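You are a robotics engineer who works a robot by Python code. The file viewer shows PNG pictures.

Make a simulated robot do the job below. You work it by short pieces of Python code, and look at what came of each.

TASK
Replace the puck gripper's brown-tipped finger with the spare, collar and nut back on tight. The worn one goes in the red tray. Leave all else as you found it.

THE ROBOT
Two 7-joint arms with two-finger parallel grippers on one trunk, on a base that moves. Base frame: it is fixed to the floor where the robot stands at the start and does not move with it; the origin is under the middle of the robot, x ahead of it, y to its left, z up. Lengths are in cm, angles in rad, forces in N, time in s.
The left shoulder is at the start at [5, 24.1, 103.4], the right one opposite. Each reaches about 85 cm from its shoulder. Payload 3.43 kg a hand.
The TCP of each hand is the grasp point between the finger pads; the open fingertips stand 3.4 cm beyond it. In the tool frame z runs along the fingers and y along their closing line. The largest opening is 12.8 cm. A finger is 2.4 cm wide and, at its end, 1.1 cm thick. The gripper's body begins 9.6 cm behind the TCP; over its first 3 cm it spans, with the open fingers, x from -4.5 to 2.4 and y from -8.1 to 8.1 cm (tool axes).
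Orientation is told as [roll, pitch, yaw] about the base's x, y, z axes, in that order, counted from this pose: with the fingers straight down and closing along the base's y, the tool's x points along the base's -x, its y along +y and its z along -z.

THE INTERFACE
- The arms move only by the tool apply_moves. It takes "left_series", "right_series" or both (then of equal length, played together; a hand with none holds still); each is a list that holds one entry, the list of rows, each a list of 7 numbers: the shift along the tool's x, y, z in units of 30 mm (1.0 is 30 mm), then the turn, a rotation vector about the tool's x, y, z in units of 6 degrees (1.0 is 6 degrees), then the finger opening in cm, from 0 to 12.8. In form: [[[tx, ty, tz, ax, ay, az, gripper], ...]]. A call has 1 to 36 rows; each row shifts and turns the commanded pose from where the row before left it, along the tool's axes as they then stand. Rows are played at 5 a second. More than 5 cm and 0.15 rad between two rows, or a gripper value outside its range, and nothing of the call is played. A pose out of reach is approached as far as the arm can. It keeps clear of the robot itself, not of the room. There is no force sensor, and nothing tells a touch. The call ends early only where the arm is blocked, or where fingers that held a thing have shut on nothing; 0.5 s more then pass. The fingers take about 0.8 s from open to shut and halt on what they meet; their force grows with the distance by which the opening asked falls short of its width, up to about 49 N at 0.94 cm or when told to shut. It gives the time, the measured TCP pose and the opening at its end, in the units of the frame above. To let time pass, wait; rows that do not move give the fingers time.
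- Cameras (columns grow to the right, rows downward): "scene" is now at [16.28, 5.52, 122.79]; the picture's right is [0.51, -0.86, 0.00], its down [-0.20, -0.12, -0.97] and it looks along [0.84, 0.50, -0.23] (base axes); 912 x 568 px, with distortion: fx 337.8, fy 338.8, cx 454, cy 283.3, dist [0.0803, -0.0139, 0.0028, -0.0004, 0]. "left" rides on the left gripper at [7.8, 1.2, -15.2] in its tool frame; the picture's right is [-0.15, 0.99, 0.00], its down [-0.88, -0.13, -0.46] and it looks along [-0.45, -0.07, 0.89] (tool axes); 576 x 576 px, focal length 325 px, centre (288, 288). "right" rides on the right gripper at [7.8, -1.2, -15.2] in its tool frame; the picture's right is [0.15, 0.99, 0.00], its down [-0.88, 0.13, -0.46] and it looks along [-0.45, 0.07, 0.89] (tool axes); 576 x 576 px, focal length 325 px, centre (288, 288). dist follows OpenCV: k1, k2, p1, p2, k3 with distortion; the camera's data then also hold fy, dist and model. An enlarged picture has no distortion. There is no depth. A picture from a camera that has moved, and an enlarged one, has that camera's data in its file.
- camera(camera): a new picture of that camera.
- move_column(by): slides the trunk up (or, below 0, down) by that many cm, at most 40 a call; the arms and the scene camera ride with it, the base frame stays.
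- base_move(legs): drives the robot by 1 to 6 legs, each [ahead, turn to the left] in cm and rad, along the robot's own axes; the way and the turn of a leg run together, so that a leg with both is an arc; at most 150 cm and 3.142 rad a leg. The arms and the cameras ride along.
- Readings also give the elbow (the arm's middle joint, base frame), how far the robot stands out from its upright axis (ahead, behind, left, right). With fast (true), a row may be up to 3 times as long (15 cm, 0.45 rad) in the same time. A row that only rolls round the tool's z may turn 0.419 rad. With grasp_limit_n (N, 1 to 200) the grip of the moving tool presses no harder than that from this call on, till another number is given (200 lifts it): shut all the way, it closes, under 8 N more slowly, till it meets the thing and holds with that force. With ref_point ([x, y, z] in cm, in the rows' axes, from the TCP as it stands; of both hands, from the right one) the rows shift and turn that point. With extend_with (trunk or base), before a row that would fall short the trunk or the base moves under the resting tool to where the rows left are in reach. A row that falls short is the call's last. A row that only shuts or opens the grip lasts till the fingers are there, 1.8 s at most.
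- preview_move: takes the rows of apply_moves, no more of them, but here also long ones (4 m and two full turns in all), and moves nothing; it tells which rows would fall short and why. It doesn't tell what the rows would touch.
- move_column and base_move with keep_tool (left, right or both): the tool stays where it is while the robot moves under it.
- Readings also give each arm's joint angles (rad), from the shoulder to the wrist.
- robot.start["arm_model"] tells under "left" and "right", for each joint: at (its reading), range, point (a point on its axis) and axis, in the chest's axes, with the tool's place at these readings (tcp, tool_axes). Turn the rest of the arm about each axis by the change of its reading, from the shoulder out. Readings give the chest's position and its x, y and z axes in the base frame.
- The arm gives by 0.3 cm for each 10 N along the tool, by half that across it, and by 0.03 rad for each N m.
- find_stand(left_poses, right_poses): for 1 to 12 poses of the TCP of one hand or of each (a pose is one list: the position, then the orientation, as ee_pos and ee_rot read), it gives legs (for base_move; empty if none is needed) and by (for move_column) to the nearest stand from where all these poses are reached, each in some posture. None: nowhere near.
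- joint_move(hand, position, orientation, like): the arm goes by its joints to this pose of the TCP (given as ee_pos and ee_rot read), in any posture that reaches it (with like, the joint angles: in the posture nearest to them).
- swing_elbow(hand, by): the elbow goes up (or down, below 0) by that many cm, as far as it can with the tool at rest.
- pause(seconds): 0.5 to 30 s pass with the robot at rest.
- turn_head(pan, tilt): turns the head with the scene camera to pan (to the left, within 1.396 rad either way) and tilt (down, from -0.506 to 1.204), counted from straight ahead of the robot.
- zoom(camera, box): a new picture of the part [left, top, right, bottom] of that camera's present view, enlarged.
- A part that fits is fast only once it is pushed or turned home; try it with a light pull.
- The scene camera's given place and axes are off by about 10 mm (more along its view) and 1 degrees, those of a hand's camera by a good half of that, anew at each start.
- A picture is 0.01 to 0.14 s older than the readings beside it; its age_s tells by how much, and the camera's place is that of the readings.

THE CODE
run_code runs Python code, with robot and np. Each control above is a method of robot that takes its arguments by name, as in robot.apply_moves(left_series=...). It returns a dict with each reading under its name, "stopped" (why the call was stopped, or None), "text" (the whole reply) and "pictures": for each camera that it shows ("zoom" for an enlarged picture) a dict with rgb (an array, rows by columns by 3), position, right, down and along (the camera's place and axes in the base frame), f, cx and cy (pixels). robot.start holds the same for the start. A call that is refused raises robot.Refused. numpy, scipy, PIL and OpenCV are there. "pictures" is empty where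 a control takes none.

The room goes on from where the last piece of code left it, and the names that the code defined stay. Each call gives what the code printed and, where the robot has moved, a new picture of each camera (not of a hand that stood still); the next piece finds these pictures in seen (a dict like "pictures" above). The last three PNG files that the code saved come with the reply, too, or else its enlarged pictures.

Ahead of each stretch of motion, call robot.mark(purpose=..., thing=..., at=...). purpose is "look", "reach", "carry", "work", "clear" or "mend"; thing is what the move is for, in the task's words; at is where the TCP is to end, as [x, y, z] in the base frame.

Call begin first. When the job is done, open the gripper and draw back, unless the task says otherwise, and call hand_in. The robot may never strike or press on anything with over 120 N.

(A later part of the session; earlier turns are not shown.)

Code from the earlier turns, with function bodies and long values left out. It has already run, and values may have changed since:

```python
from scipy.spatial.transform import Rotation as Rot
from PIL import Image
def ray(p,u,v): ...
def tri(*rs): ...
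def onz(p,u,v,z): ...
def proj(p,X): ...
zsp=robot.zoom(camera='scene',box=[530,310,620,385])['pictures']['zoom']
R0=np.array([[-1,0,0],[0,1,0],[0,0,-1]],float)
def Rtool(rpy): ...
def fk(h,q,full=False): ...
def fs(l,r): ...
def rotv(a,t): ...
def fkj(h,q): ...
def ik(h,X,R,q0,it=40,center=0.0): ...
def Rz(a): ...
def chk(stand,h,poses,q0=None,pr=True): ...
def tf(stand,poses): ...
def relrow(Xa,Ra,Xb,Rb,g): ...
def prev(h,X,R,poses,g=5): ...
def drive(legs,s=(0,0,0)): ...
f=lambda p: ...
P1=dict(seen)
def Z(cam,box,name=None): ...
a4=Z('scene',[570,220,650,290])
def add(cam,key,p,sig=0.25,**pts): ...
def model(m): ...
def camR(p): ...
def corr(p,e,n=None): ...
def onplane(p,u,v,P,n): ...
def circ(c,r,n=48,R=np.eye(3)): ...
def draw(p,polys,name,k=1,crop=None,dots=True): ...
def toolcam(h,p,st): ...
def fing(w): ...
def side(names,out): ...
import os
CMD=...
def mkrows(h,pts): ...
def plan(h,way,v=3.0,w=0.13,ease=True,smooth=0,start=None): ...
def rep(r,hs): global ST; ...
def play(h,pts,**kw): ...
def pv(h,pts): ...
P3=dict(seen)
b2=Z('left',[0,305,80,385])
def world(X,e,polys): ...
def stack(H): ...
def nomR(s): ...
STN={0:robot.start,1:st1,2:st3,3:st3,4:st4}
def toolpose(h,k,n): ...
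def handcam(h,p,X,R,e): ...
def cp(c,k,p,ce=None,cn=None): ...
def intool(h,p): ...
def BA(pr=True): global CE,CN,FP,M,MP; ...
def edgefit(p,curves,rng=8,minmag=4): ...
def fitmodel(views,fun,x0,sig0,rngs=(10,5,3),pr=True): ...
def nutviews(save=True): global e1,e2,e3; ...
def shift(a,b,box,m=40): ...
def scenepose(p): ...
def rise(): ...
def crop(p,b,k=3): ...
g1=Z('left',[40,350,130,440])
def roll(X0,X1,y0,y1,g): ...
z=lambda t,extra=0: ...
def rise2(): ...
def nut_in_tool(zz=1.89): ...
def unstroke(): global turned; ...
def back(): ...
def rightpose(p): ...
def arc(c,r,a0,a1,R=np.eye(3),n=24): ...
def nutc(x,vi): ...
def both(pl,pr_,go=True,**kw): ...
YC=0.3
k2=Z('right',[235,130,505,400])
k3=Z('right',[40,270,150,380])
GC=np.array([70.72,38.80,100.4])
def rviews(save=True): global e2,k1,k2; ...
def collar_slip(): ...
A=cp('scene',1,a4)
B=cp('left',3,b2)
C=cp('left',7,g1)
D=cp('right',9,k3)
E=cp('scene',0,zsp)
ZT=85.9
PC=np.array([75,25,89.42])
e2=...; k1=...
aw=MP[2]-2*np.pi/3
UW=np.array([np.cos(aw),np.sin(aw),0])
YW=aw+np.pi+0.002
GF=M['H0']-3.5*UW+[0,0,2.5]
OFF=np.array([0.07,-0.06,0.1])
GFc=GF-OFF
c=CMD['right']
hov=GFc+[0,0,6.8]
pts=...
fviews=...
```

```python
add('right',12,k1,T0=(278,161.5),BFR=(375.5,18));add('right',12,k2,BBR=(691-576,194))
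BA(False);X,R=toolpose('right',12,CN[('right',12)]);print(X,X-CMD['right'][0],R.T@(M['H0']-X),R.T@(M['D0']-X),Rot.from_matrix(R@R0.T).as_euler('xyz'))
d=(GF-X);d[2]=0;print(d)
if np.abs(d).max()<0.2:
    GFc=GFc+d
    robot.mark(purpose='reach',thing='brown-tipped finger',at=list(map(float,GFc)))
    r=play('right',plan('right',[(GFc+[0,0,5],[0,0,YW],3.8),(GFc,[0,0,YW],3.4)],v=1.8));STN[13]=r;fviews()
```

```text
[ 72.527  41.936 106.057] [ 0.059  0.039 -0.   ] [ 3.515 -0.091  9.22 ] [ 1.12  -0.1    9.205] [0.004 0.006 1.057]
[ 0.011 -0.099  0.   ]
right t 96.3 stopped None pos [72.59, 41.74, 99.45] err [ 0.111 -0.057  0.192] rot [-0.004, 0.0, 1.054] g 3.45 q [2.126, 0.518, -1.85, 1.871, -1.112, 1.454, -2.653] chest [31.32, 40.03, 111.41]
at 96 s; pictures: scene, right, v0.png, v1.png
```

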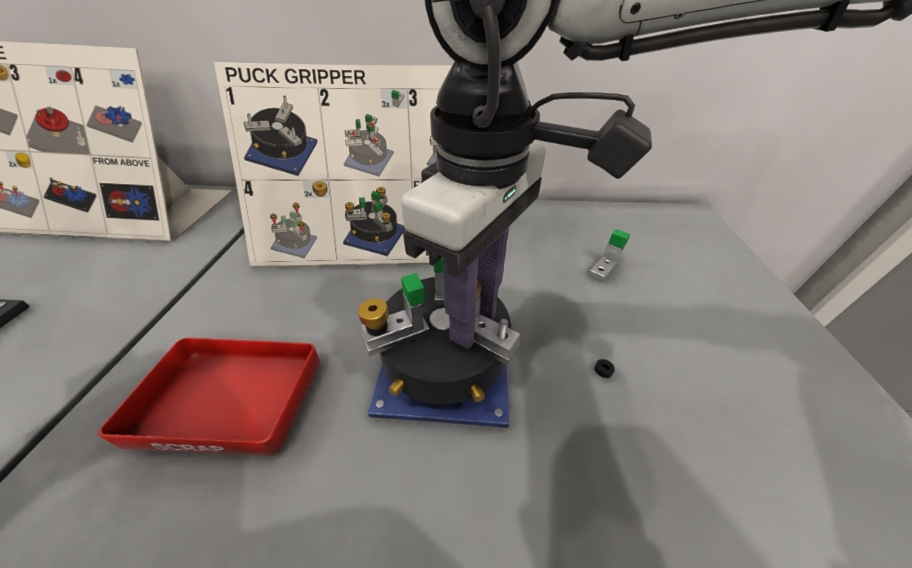

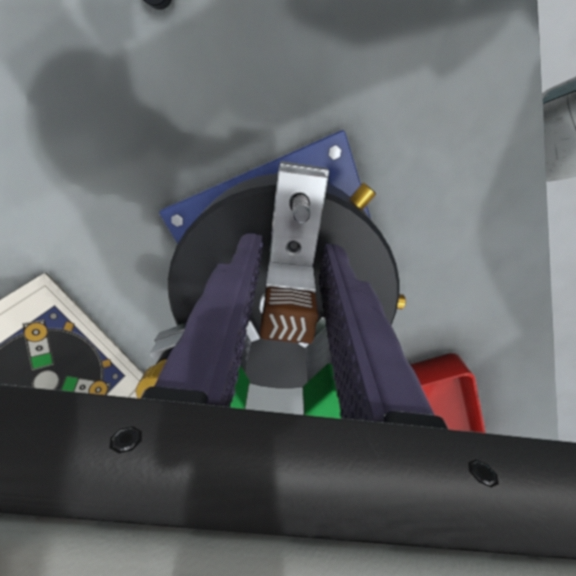

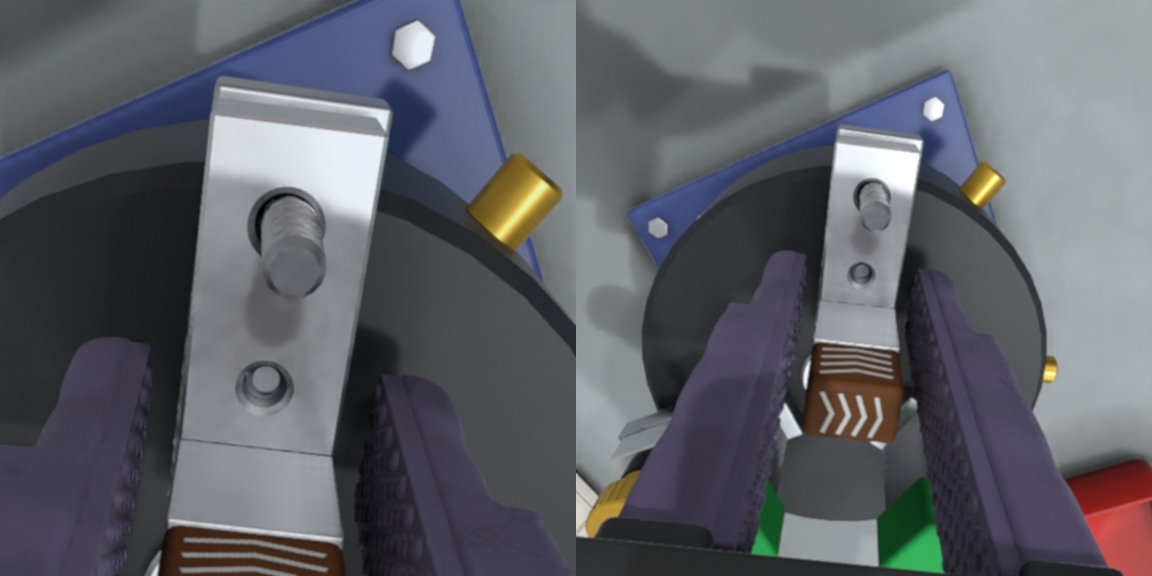

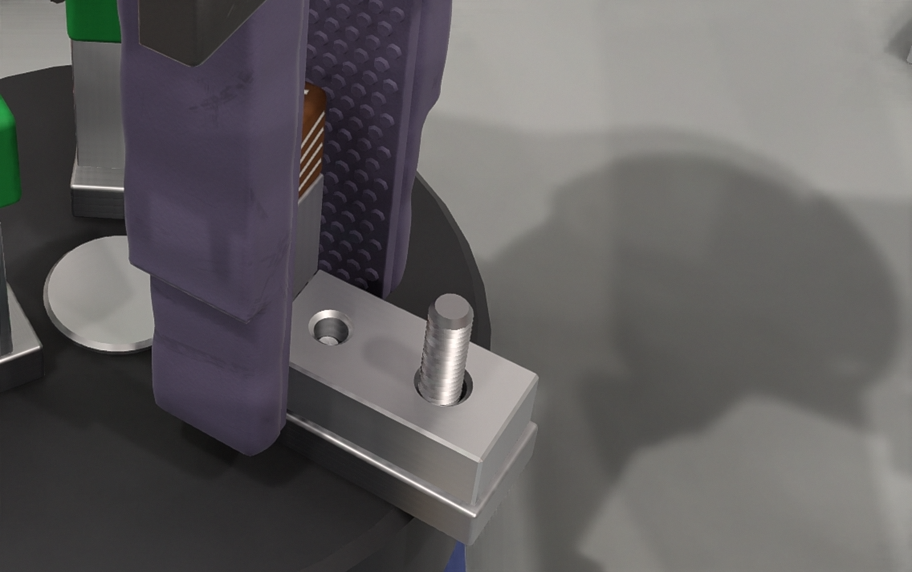

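```python
add('right',13,k1,T0=(294,270),BFR=(413.5,45));add('right',13,k2,BBR=(657.5-576,228.5))
BA(False);X,R=toolpose('right',13,CN[('right',13)]);a=R.T@(M['H0']-X);b=R.T@(M['D0']-X);print(X,X-CMD['right'][0],a,b,Rot.from_matrix(R@R0.T).as_euler('xyz'))
pts=[]
if abs(b[1])>0.04: GFc=GFc+R[:,1]*b[1]*[1,1,0];pts.append((GFc,np.array([0,0,YW]),3.0))
r=play('right',pts+[(GFc,np.array([0,0,YW]),0.0)]);STN[14]=r;fviews();WF0=(k1,k2,e2,GFc.copy())
```

```text
[72.523 41.772 99.297] [ 0.044 -0.025  0.039] [3.423 0.017 2.438] [1.027 0.013 2.436] [-0.003  0.001  1.054]
right t 97.0 stopped None pos [72.59, 41.74, 99.44] err [ 0.111 -0.057  0.182] rot [-0.004, 0.0, 1.054] g 2.34 q [2.126, 0.518, -1.85, 1.871, -1.112, 1.454, -2.653] chest [31.32, 40.03, 111.41]
at 97 s; pictures: scene, right, v0.png, v1.png
```

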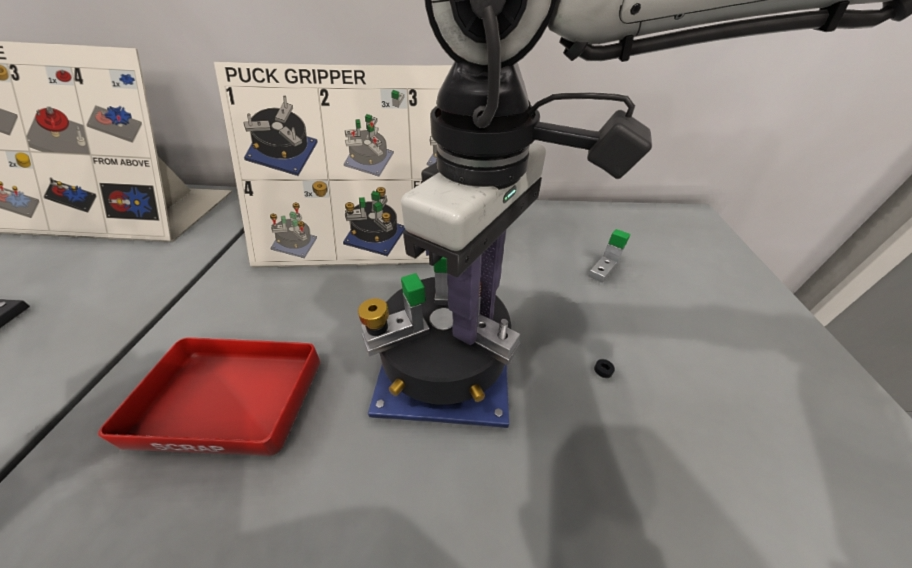

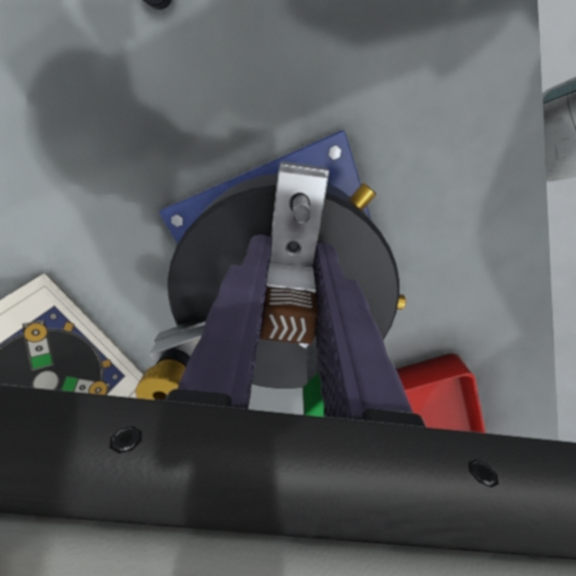

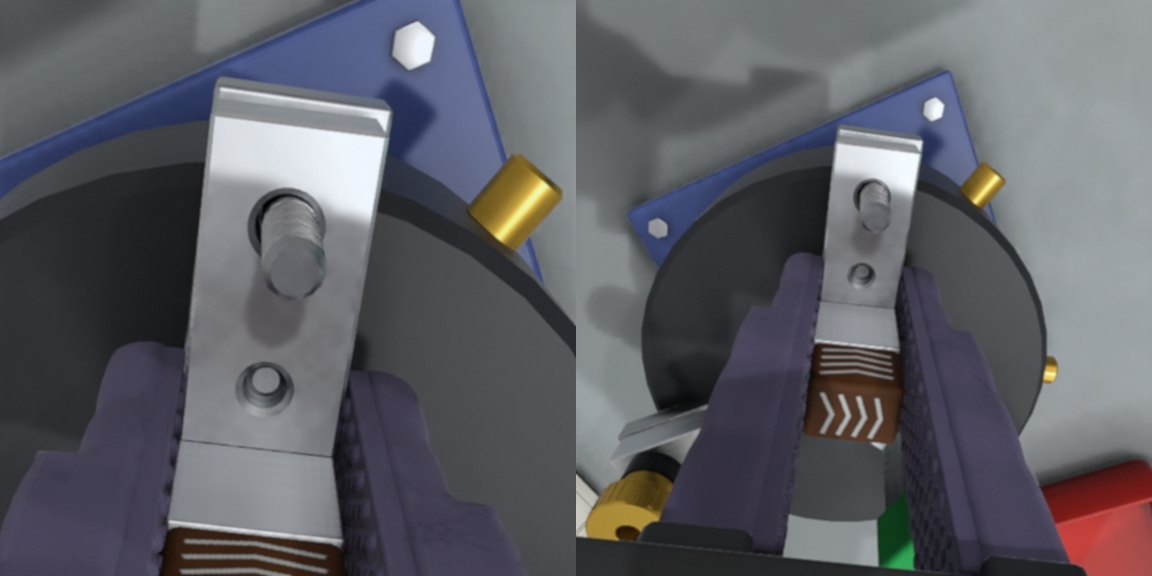

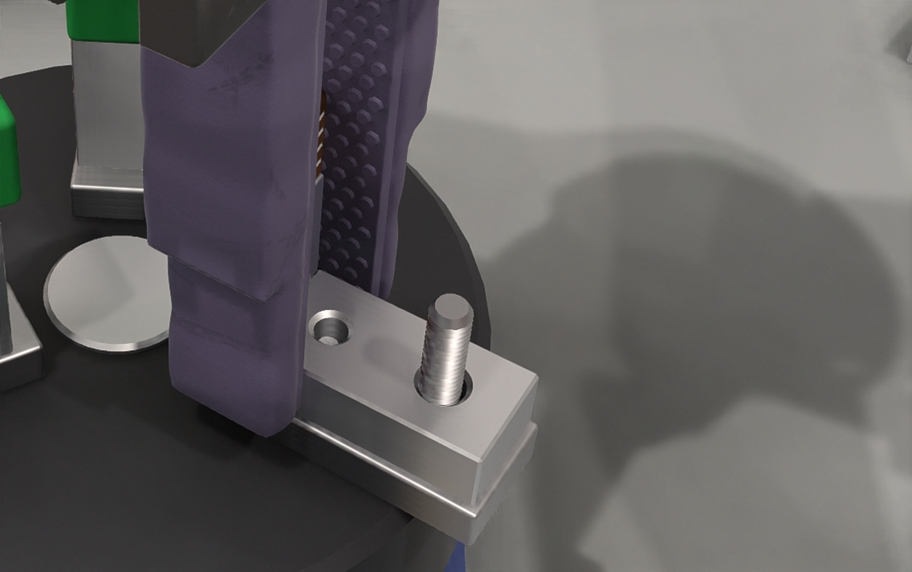

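```python
robot.mark(purpose='carry',thing='brown-tipped finger',at=list(map(float,GFc+[0,0,4.1])))
r=play('right',plan('right',[(GFc+[0,0,1.2],[0,0,YW],0)],v=0.25));fviews();WF1=(k1,k2,e2,CMD['right'][0].copy())
print(shift(WF0[1],k2,(235,350,325,440)),shift(WF0[0],k1,(225,355,305,460)))
```

```text
right t 98.7 stopped None pos [72.61, 41.68, 100.56] err [ 0.131 -0.117  0.102] rot [-0.004, 0.0, 1.054] g 2.34 q [2.14, 0.517, -1.831, 1.854, -1.091, 1.482, -2.662] chest [31.32, 40.03, 111.41]
(array([0.021, 0.004], dtype=float32), 1.0) (array([-0.061,  0.095], dtype=float32), 0.85)
at 99 s; pictures: scene, right, v0.png, v1.png
```

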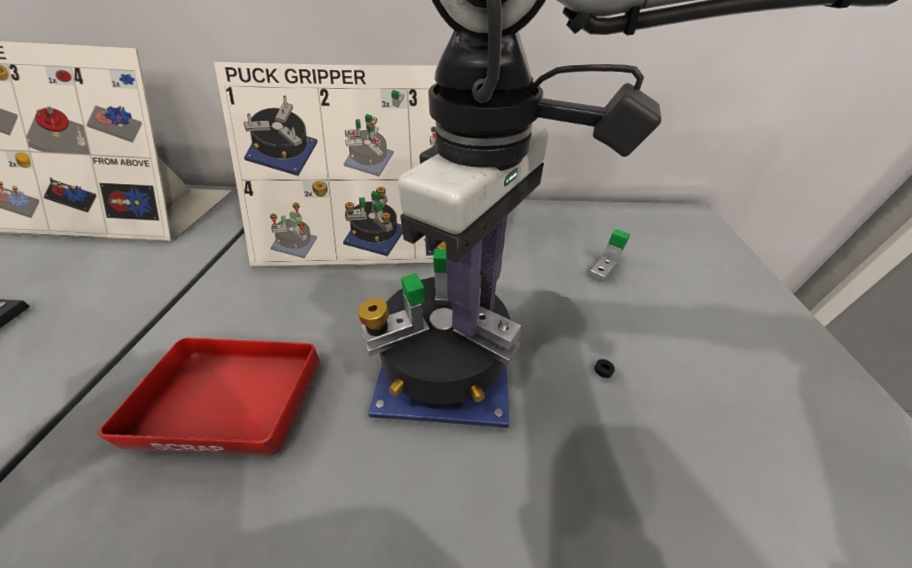

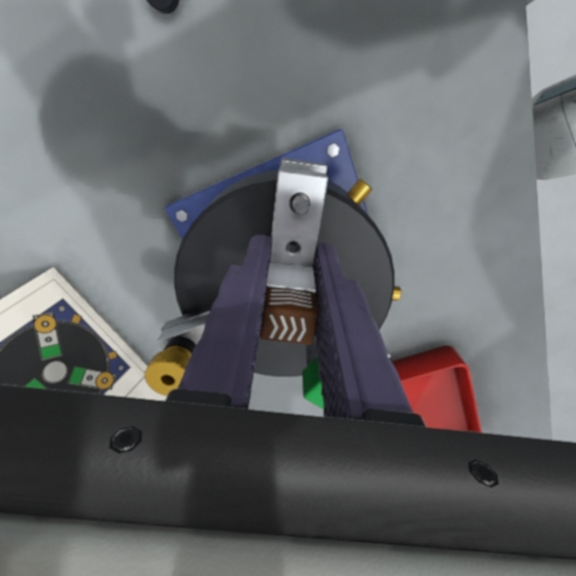

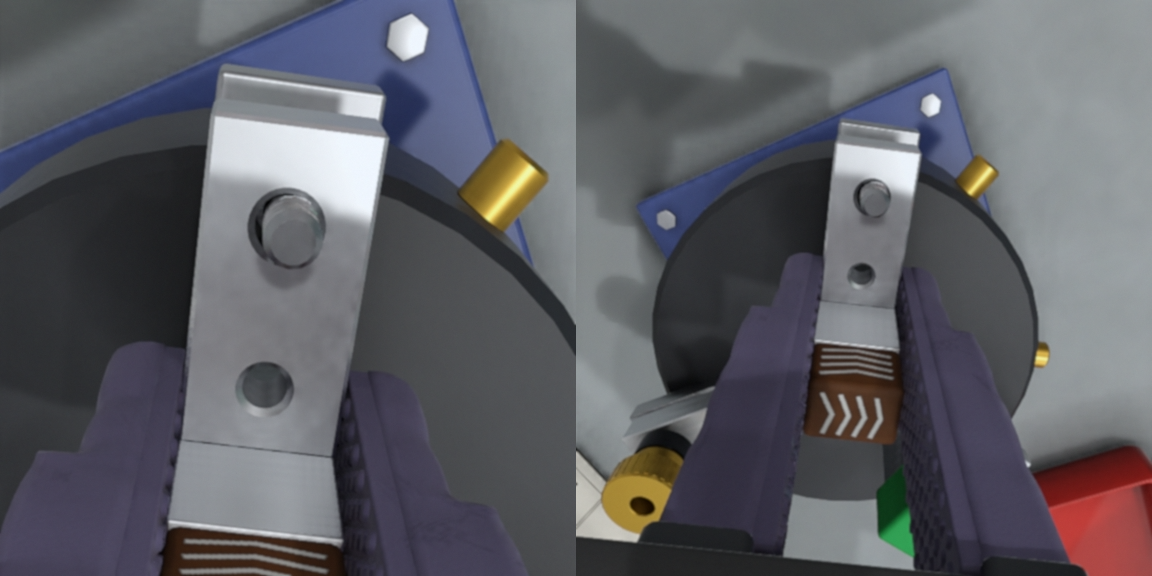

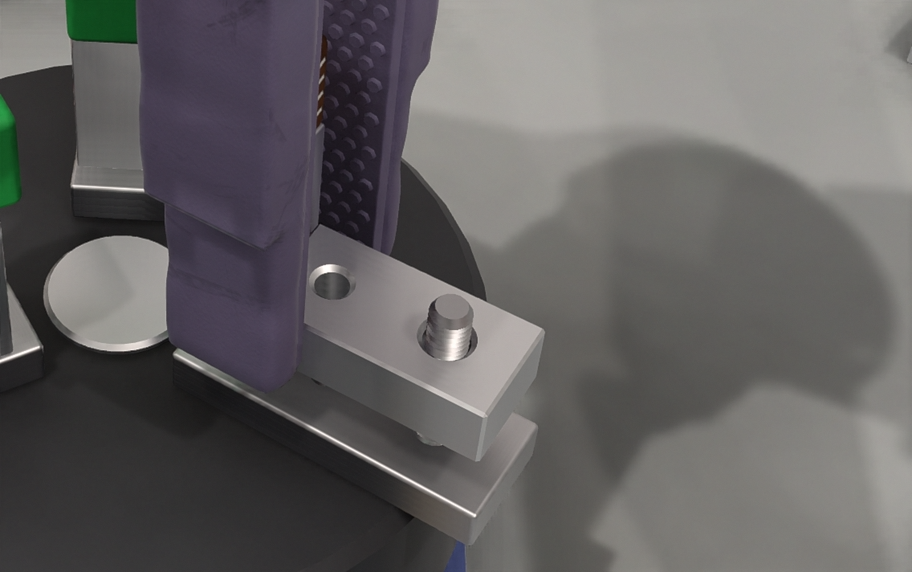

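```python
ty=Rtool([0,0,YW])[:,1]
r=play('right',plan('right',[(GFc+0.02*ty+[0,0,1.6],[0,0,YW],0),(GFc+0.02*ty+[0,0,4.0],[0,0,YW],0)],v=0.35));STN[15]=r;fviews();WF2=(k1,k2,e2,CMD['right'][0].copy())
print(shift(WF0[1],k2,(235,350,325,440)),shift(WF0[0],k1,(225,355,305,460)))
S1=cp('scene',1,P1['scene']);L3=cp('left',3,P3['left'])
print(tri(ray(S1,270,443),ray(L3,356,146)),tri(ray(S1,317,344),ray(L3,335,243)),tri(ray(S1,99,433),ray(L3,499,167)))
c=CMD['right']
for PT,yt in (([68,67,90.2],0.5),([68,66.5,90.2],0.3),([68,66,90.2],0.2),([67.6,65.6,90.2],0.1)):
    PT=np.array(PT)
    pts=plan('right',[(c[0]+[0,0,5],[0,0,YW],0),([70,54,109],[0,0,(YW+yt)/2],0),(PT+[0,-3,12],[0,0,yt],0),(PT+[0,0,5],[0,0,yt],0),(PT+[0,0,.8],[0,0,yt],0)],v=2.5,smooth=2);pv('right',pts)
```

```text
right t 100.9 stopped None pos [72.62, 41.76, 103.32] err [ 0.158 -0.047  0.062] rot [-0.004, 0.0, 1.054] g 2.34 q [2.192, 0.511, -1.813, 1.812, -1.035, 1.531, -2.688] chest [31.41, 40.18, 111.38]
(array([0.027, 0.006], dtype=float32), 0.99) (array([-0.192, -1.423], dtype=float32), 0.72)
(array([61.96 , 61.17 , 89.098]), [0.0, 0.0]) (array([73.29 , 60.99 , 89.735]), [0.09, 0.09]) (array([61.859, 77.562, 89.68 ]), [0.09, 0.09])
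18 every row is in reach
18 every row is in reach
18 every row is in reach
18 every row is in reach
at 101 s; pictures: scene, right, v0.png, v1.png
```

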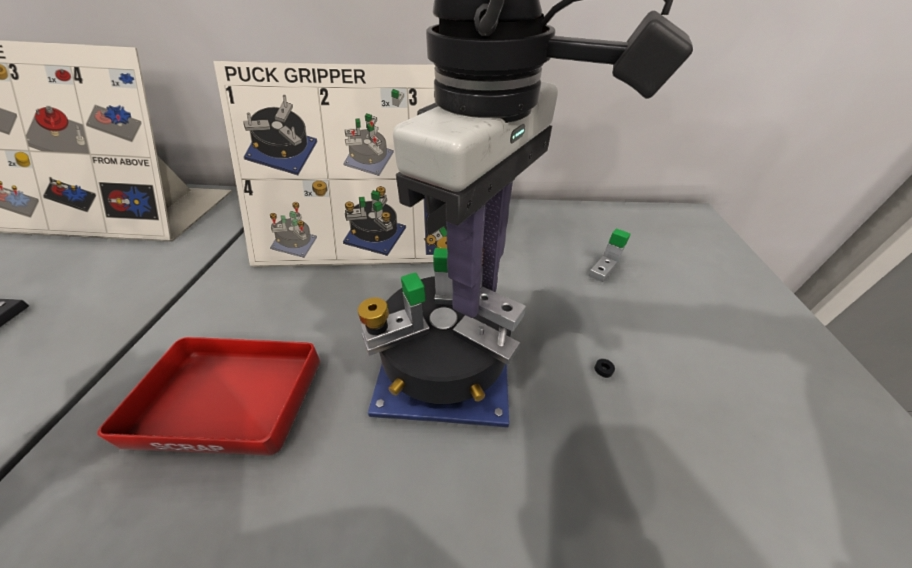

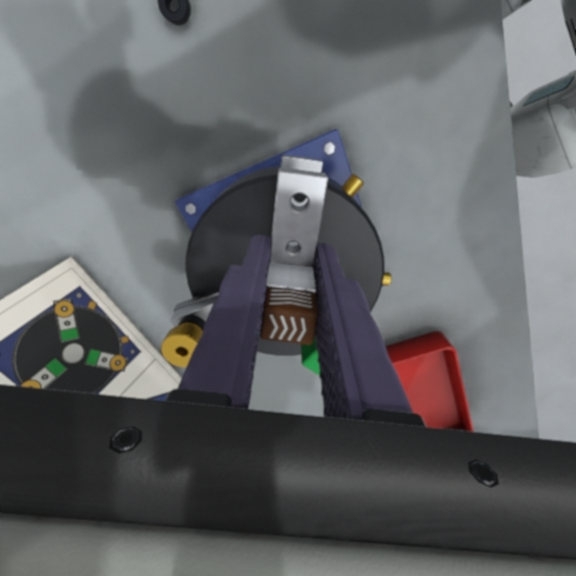

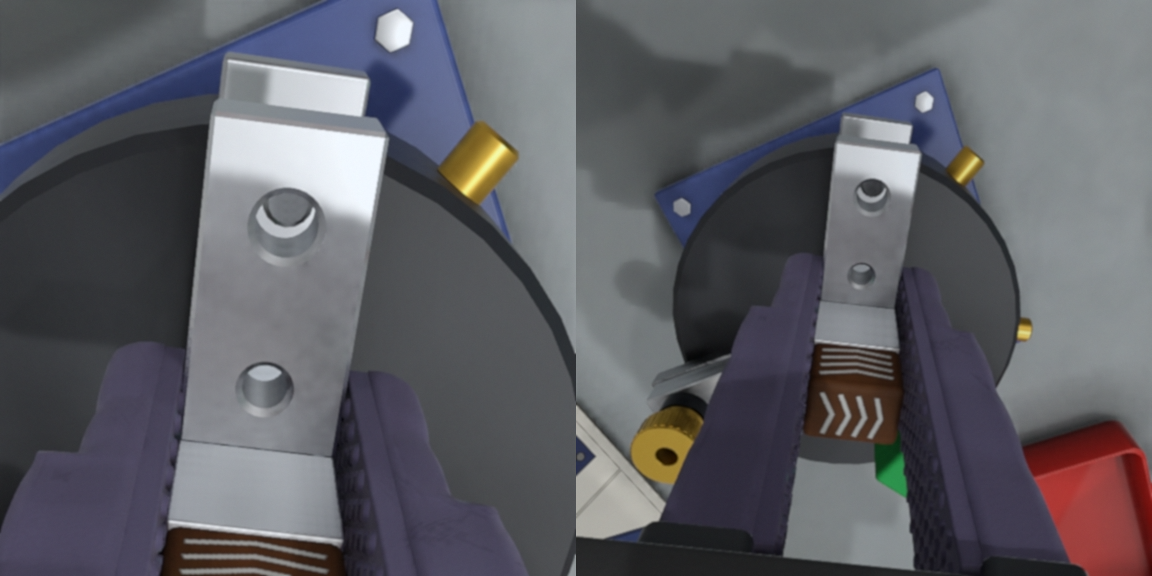

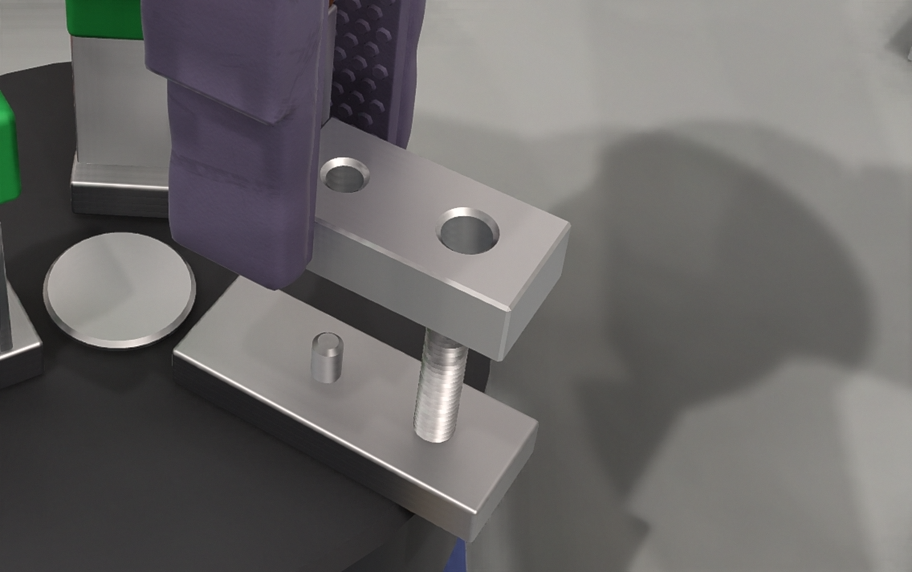

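```python
for PT,yt in (([68.7,67,90.0],0.5),([68,67,90.0],0.5)):
    PT=np.array(PT)
    pts=plan('right',[(c[0]+[0,0,5],[0,0,YW],0),([70,54,109],[0,0,(YW+yt)/2],0),(PT+[0,-3,13],[0,0,yt],0),(PT+[0,0,6],[0,0,yt],0),(PT+[0,0,.9],[0,0,yt],0)],v=2.5,smooth=2)
    pts+=[(PT+[0,0,d],np.array([0,0,yt]),0.0) for d in (0.4,0.14,0)]
    if pv('right',pts):break
print(np.array([p[0] for p in pts]))
robot.mark(purpose='carry',thing='brown-tipped finger',at=list(map(float,PT)))
r=play('right',pts);STN[16]=r
k2=Z('right',[130,90,460,420]);m1=Z('scene',[170,330,330,460]);e2=Z('scene',[450,265,560,370]);BARE=e2
Image.fromarray(m1['rgb']).save('v0.png');Image.fromarray(e2['rgb']).save('v1.png');print(shift(WF0[1],k2,(235,350,325,440)))
```

```text
21 every row is in reach
[[ 72.447  41.878 104.884]
 [ 72.359  42.314 106.546]
 [ 72.121  43.494 107.799]
 [ 71.729  45.437 108.397]
 [ 71.258  47.77  108.621]
 [ 70.776  50.174 108.731]
 [ 70.325  52.535 108.643]
 [ 69.938  54.801 108.13 ]
 [ 69.621  56.967 107.162]
 [ 69.34   59.079 105.953]
 [ 69.078  61.134 104.651]
 [ 68.867  62.978 103.162]
 [ 68.746  64.447 101.339]
 [ 68.706  65.551  99.215]
 [ 68.7    66.348  96.93 ]
 [ 68.7    66.808  94.636]
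 [ 68.7    66.974  92.59 ]
 [ 68.7    67.     90.9  ]
 [ 68.7    67.     90.4  ]
 [ 68.7    67.     90.14 ]
 [ 68.7    67.     90.   ]]
right t 105.8 stopped None pos [68.74, 67.05, 90.27] err [0.04 0.05 0.27] rot [-0.002, 0.002, 0.504] g 2.34 q [1.756, -0.304, -1.747, 1.023, -1.297, 1.47, -2.063] chest [31.49, 40.09, 111.57]
(array([ 0.077, -0.029], dtype=float32), 0.91)
at 106 s; pictures: scene, right, v0.png, v1.png
```

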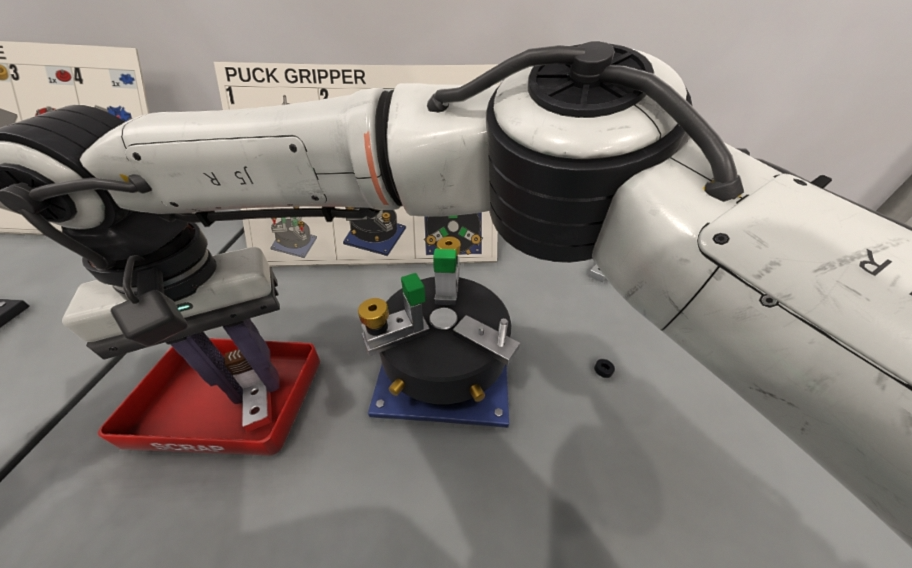

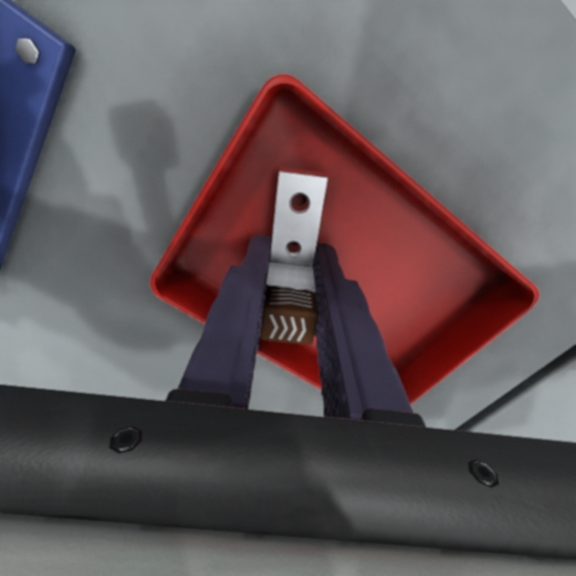

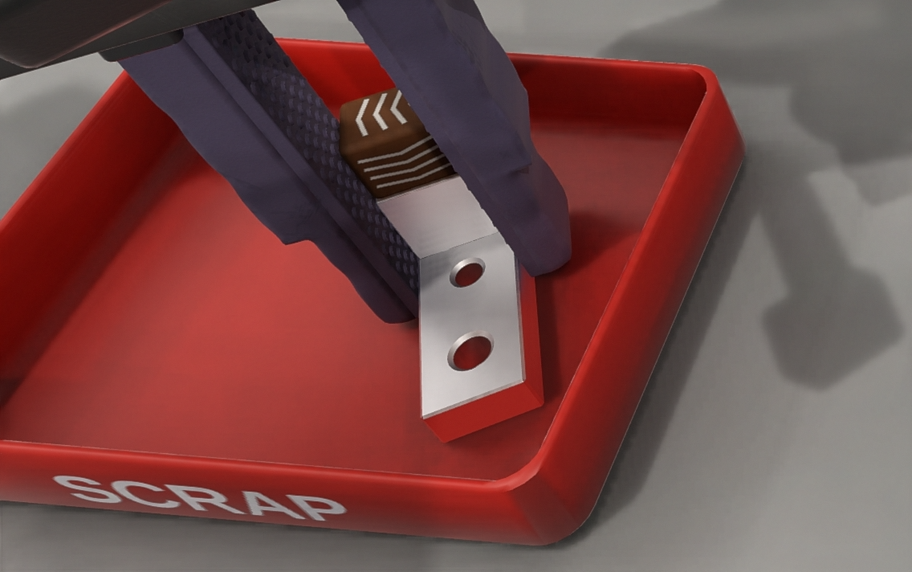

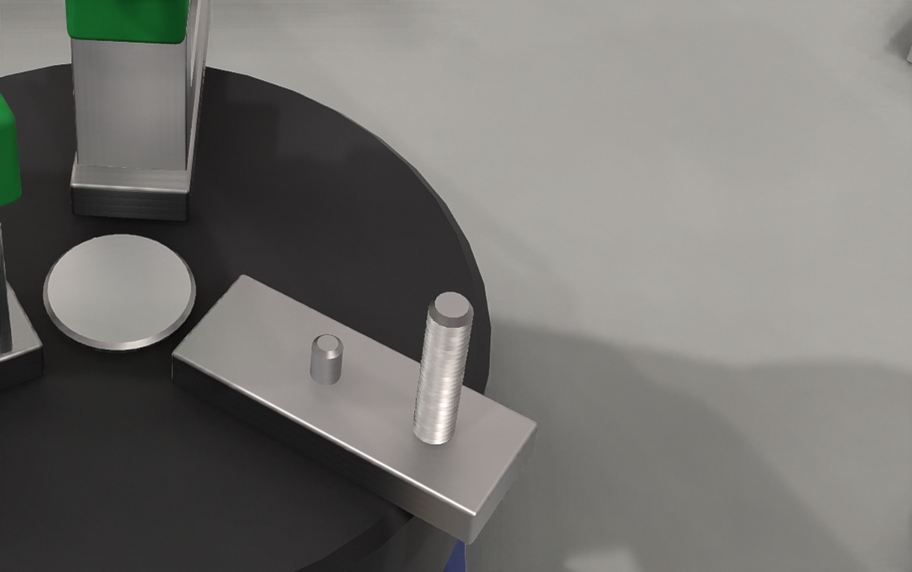

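```python
c=CMD['right'];t=c[0]-[0,0,.1]
robot.mark(purpose='clear',thing='brown-tipped finger',at=list(map(float,t)))
r=play('right',[(t,c[1],0.0),(t,c[1],3.6)]);k2=Z('right',[130,90,460,420]);print(shift(WF0[1],k2,(235,350,325,440)))
sa=MP[13];US=np.array([np.cos(sa),np.sin(sa),0]);YS=sa-np.pi
GS=M['SH']-3.42*US+[0,0,2.44];GSc=GS-np.array([0.05,-0.04,0.05]);hov=GSc+[0,0,7];print(GS,YS)
pts=plan('right',[(t+[0,0,7.5],[0,0,yt],3.6),(t+[0,-3,16],[0,0,yt],3.6),([72,53,110],[0,0,0.3],3.8),([84,31,107],[0,0,-0.3],3.8),(hov+[-1.5,1.5,3],[0,0,YS],3.8),(hov,[0,0,YS],3.8)],v=3.5,smooth=1)
print(np.array([p[0] for p in pts]))
if pv('right',pts):
    robot.mark(purpose='reach',thing='spare finger',at=list(map(float,hov)))
    r=play('right',pts);STN[17]=r;fviews(False);m1=Z('scene',[570,200,680,295])
    draw(cp('right',17,k1),[circ(M['SH'],.58),circ(M['SD'],.45)],'v0.png');Image.fromarray(m1['rgb']).save('v1.png')
```

```text
right t 106.7 stopped None pos [68.82, 66.99, 89.94] err [ 0.12 -0.01  0.04] rot [-0.002, 0.002, 0.504] g 3.58 q [1.752, -0.305, -1.751, 1.023, -1.299, 1.468, -2.061] chest [31.49, 40.09, 111.56]
(array([-0.15 ,  4.879], dtype=float32), 0.9)
[96.556 19.293 89.742] -0.6275519478992391
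[[ 68.7    67.     92.011]
 [ 68.7    66.922  94.952]
 [ 68.7    66.484  98.254]
 [ 68.7    65.562 101.473]
 [ 68.839  64.146 104.345]
 [ 69.346  61.955 106.392]
 [ 70.171  59.096 107.728]
 [ 71.085  56.05  108.863]
 [ 72.172  53.03  109.615]
 [ 73.604  50.06  109.599]
 [ 75.209  47.117 109.198]
 [ 76.815  44.173 108.796]
 [ 78.42   41.23  108.395]
 [ 80.026  38.286 107.994]
 [ 81.631  35.342 107.592]
 [ 83.319  32.515 107.049]
 [ 85.244  30.024 106.095]
 [ 87.399  27.86  104.743]
 [ 89.629  25.8   103.262]
 [ 91.858  23.741 101.782]
 [ 93.963  21.781 100.114]
 [ 95.557  20.265  98.284]
 [ 96.506  19.333  96.692]]
23 every row is in reach
right t 111.8 stopped None pos [96.58, 19.3, 96.83] err [ 0.074 -0.033  0.138] rot [-0.002, 0.005, -0.625] g 3.84 q [1.855, 0.78, -1.787, 1.066, -1.386, 1.658, -1.96] chest [31.32, 40.06, 111.25]
at 112 s; pictures: scene, right, v0.png, v1.png
```

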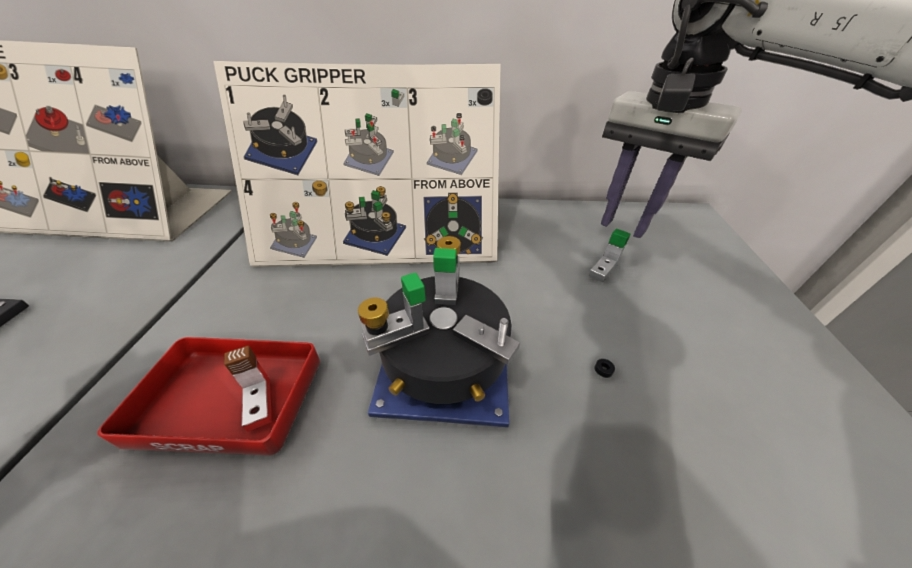

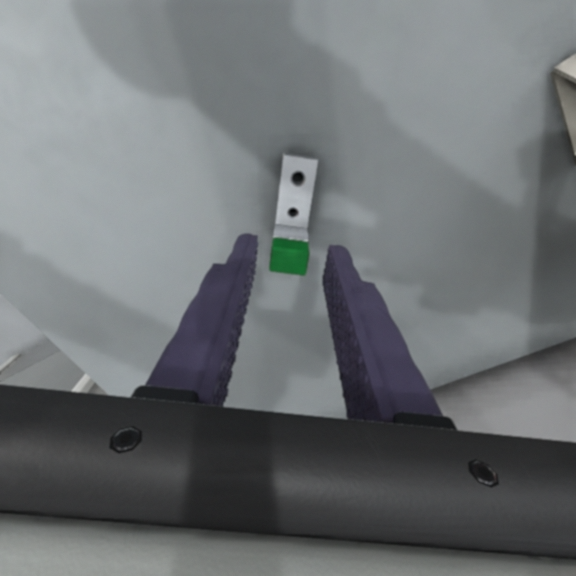

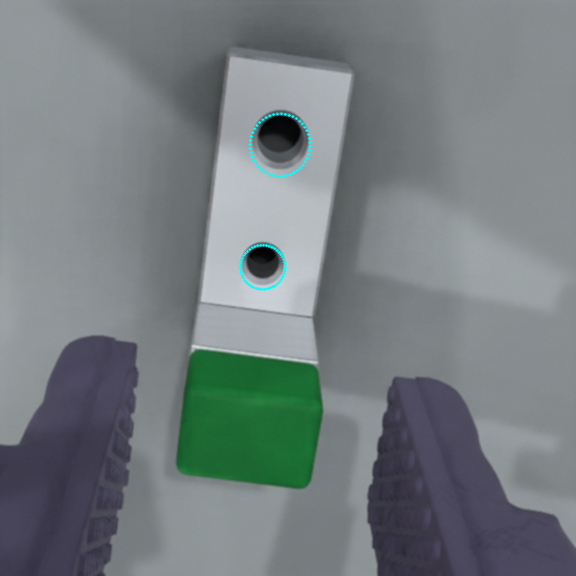

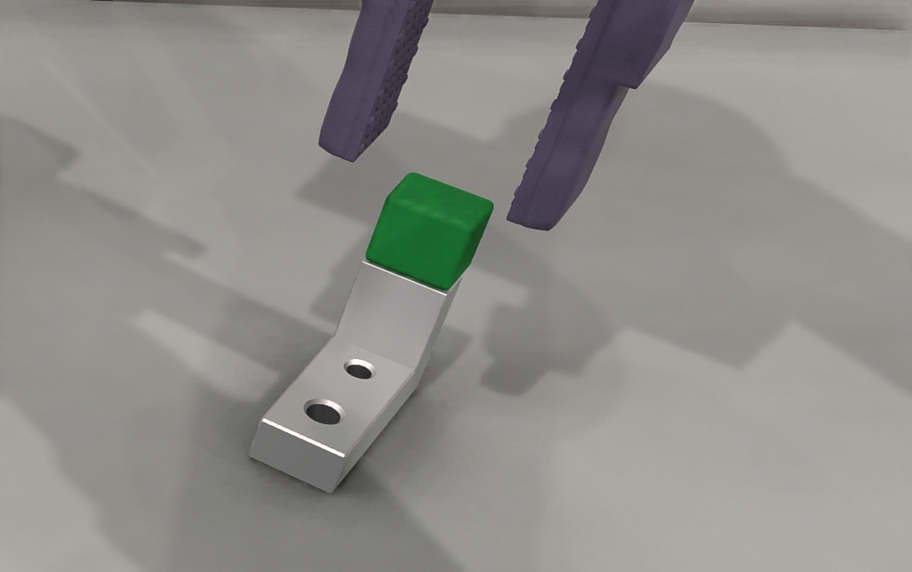

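```python
v=intool('right',k1);zz=96.77-M['SH'][2];a=onz(v,280,140,zz);b=onz(v,262.5,264,zz);print(a,b)
GSc=GSc+Rtool([0,0,YS])@[a[0]-3.42-0.02,b[1],0]
robot.mark(purpose='reach',thing='spare finger',at=list(map(float,GSc)))
r=play('right',plan('right',[(GSc+[0,0,5],[0,0,YS],3.8),(GSc,[0,0,YS],3.4)],v=1.8));STN[18]=r;fviews(False)
def seg(a,b,n=16): return np.linspace(a,b,n)
def fingc(x,vi=0):
    R=Rot.from_rotvec(x[3:6]).as_matrix()
    L=[circ(np.zeros(3),.56),circ(np.array([-2.4,0,0]),.44),seg([1.2,1.2,0.02],[-1.5,1.2,0.02]),seg([1.2,-1.2,.02],[-1.5,-1.2,.02]),seg([1.38,-1,0],[1.38,1,0]),seg([-3.4,-1,0],[-3.4,1,0]),seg([-5.07,-.8,-4.7],[-5.07,.8,-4.7])]
    return [P@R.T+x[:3] for P in L]
def fitfinger(a,b,name=None):
    V=[intool('right',a),intool('right',b)];x=fitmodel(V,fingc,[3.42,0,2.44,0,0,0],[1,1,.3,.003,.003,.05],rngs=(9,5,3))
    if name:
        draw(V[0],fingc(x),'t0.png');draw(V[1],fingc(x),'t1.png');side(['t0.png','t1.png'],name);os.remove('t0.png');os.remove('t1.png')
    return x
xw=fitfinger(WF2[0],WF2[1],'v0.png');xs=fitfinger(k1,k2,'v1.png');print(xw,xs)
```

```text
[ 3.499 -0.012  9.468] [ 1.078 -0.015  9.468]
right t 113.3 stopped None pos [96.44, 19.32, 89.88] err [-0.009 -0.036  0.188] rot [-0.004, 0.004, -0.625] g 3.57 q [1.754, 0.81, -1.834, 1.131, -1.398, 1.511, -1.934] chest [31.32, 40.06, 111.28]
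n [147, 165] med 0.47
n [150, 163] med 0.5
[ 3.406 -0.042  2.453 -0.     0.015 -0.015] [ 3.364  0.108  2.491 -0.     0.004 -0.001]
at 113 s; pictures: scene, right, v0.png, v1.png
```

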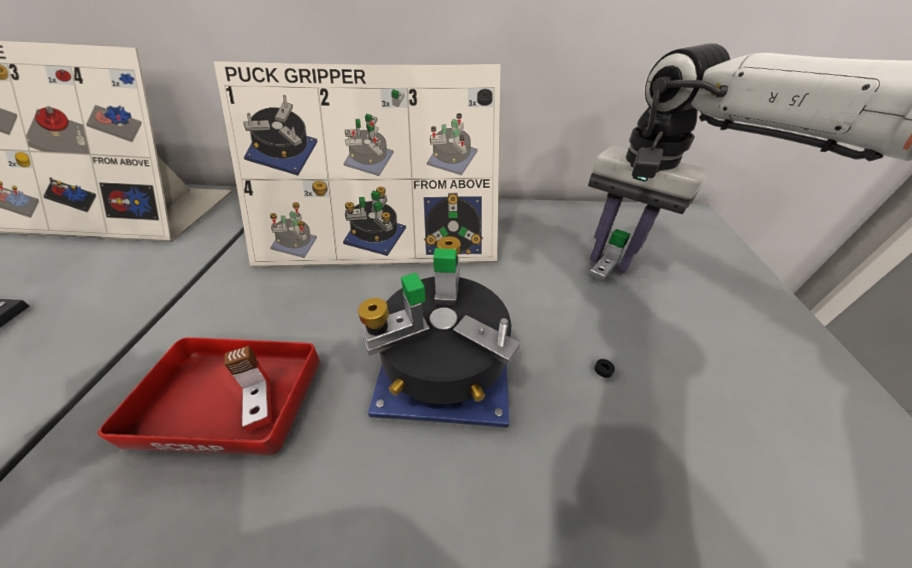

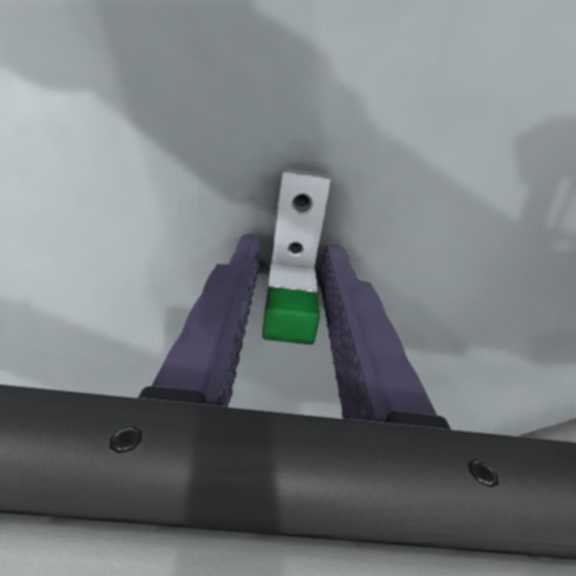

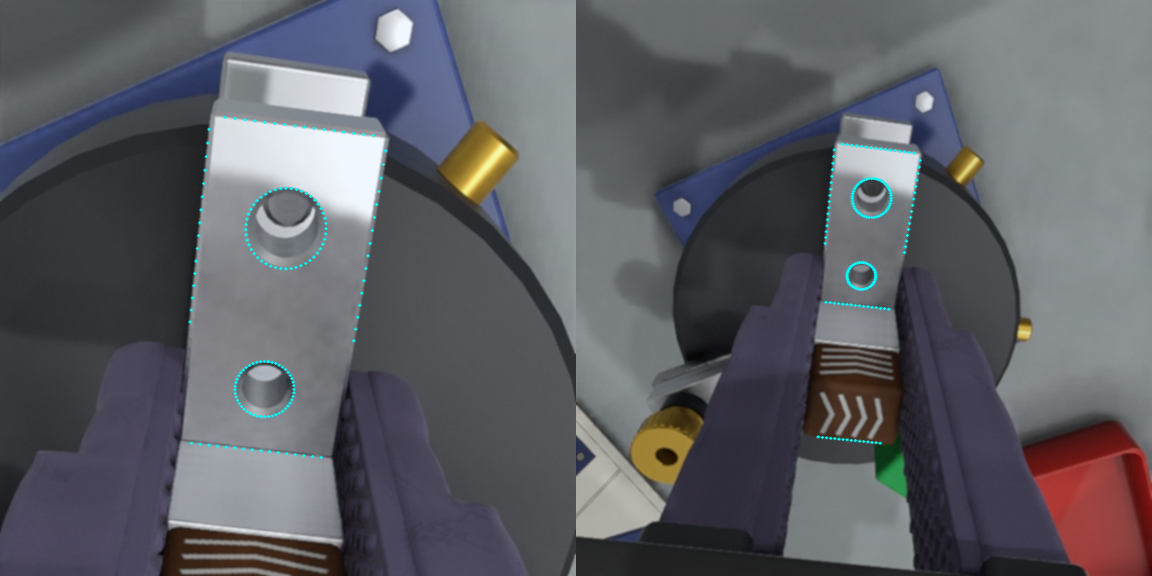

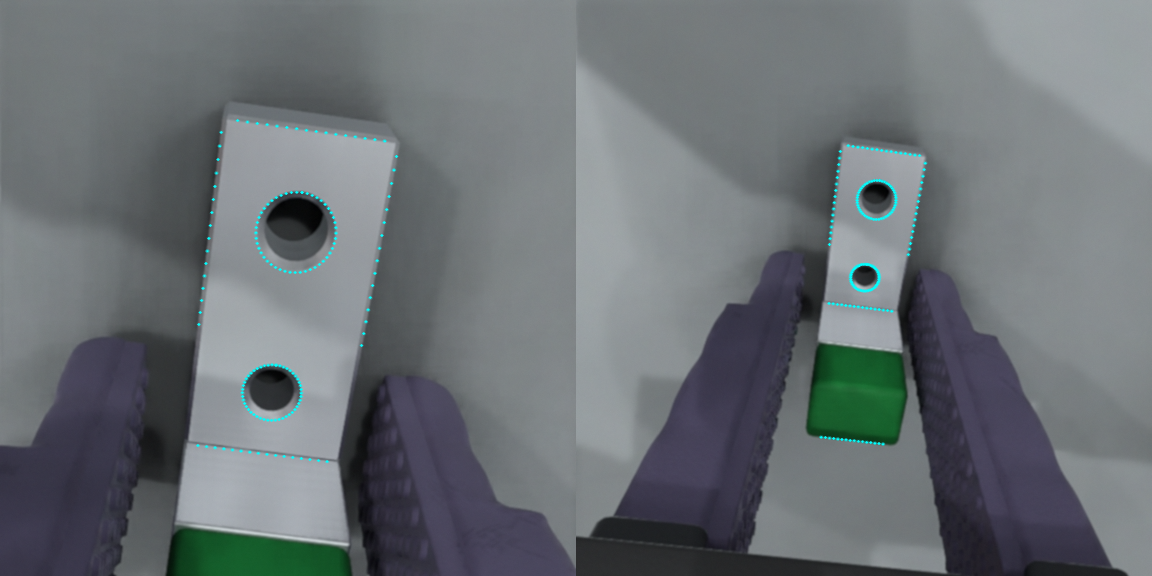

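```python
GSc=GSc+Rtool([0,0,YS])@[-0.03,0.09,0]
r=play('right',[(GSc,np.array([0,0,YS]),3.0),(GSc,np.array([0,0,YS]),0.0)]);fviews(False);xs=fitfinger(k1,k2,'v1.png');print(xw,xs);SP0=(k1,k2)
```

```text
right t 114.3 stopped None pos [96.61, 19.28, 89.93] err [ 0.083 -0.131  0.238] rot [0.005, -0.001, -0.625] g 2.33 q [1.754, 0.812, -1.834, 1.134, -1.401, 1.504, -1.929] chest [31.32, 40.06, 111.28]
n [150, 170] med 0.7
[ 3.406 -0.042  2.453 -0.     0.015 -0.015] [ 3.412 -0.011  2.517 -0.     0.036 -0.008]
at 114 s; pictures: scene, right, v1.png
```

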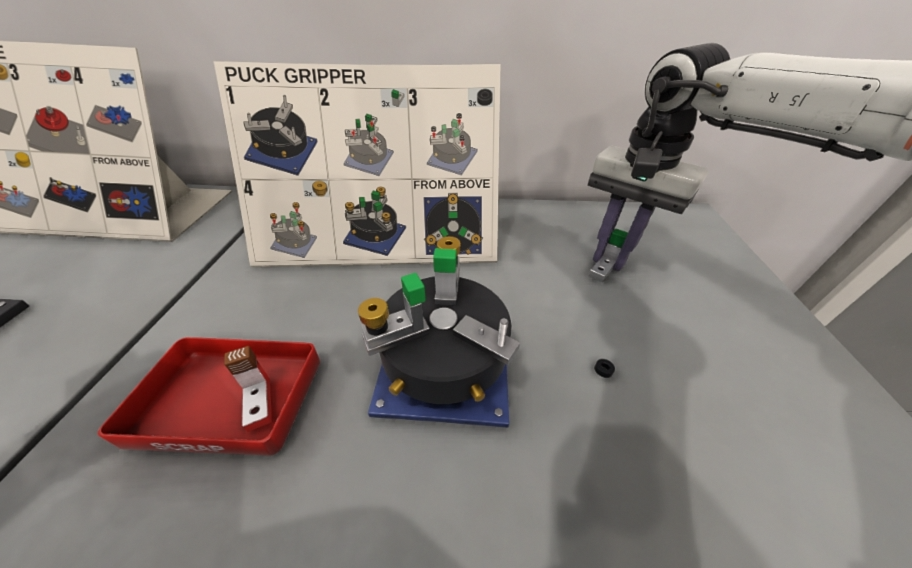

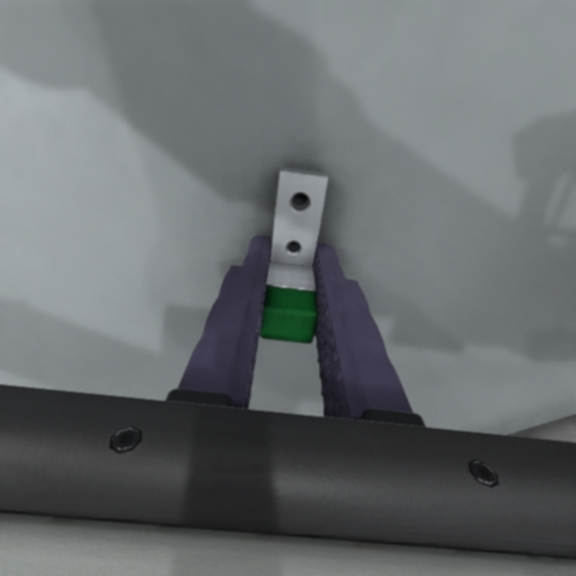

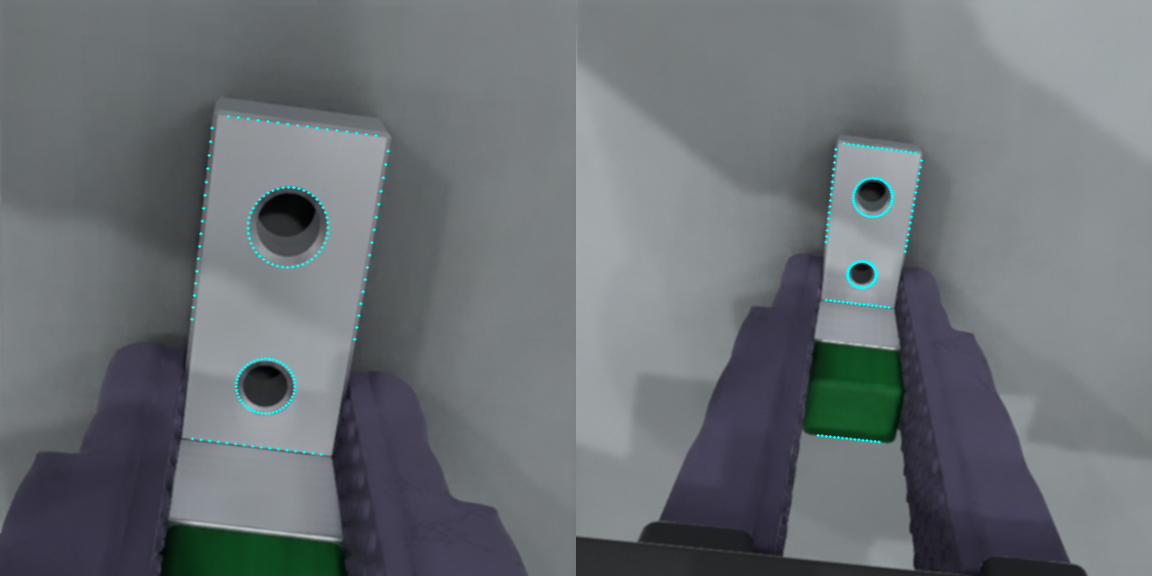

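```python
hov=WF2[3]+[0,0,0.15]
pts=plan('right',[(GSc+[0,0,4],[0,0,YS],0),([88,24,102],[0,0,0.0],0),([77,33,106.5],[0,0,0.75],0),(hov+[0,-1,2.5],[0,0,YW],0),(hov+[0,0,.3],[0,0,YW],0)],v=2.6,smooth=2)+[(hov,np.array([0,0,YW]),0.0)]
print(np.array([p[0] for p in pts]))
if pv('right',pts):
    robot.mark(purpose='carry',thing='spare finger',at=list(map(float,hov)))
    r=play('right',pts);STN[19]=r;fviews()
```

```text
[[ 96.428  19.464  91.389]
 [ 95.928  19.733  93.273]
 [ 94.807  20.337  95.151]
 [ 93.245  21.177  96.878]
 [ 91.553  22.088  98.538]
 [ 89.845  23.037 100.143]
 [ 88.097  24.129 101.54 ]
 [ 86.29   25.442 102.612]
 [ 84.44   26.916 103.451]
 [ 82.576  28.438 104.219]
 [ 80.712  29.964 104.981]
 [ 78.885  31.533 105.684]
 [ 77.207  33.27  106.153]
 [ 75.749  35.256 106.274]
 [ 74.473  37.376 106.105]
 [ 73.422  39.337 105.635]
 [ 72.76   40.816 104.796]
 [ 72.462  41.807 103.708]
 [ 72.462  41.807 103.408]]
19 every row is in reach
right t 118.6 stopped None pos [72.42, 41.74, 103.56] err [-0.042 -0.067  0.152] rot [0.002, 0.0, 1.056] g 2.33 q [1.976, 0.534, -1.546, 1.812, -1.173, 1.707, -2.604] chest [31.34, 40.08, 111.4]
at 119 s; pictures: scene, right, v0.png, v1.png
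```

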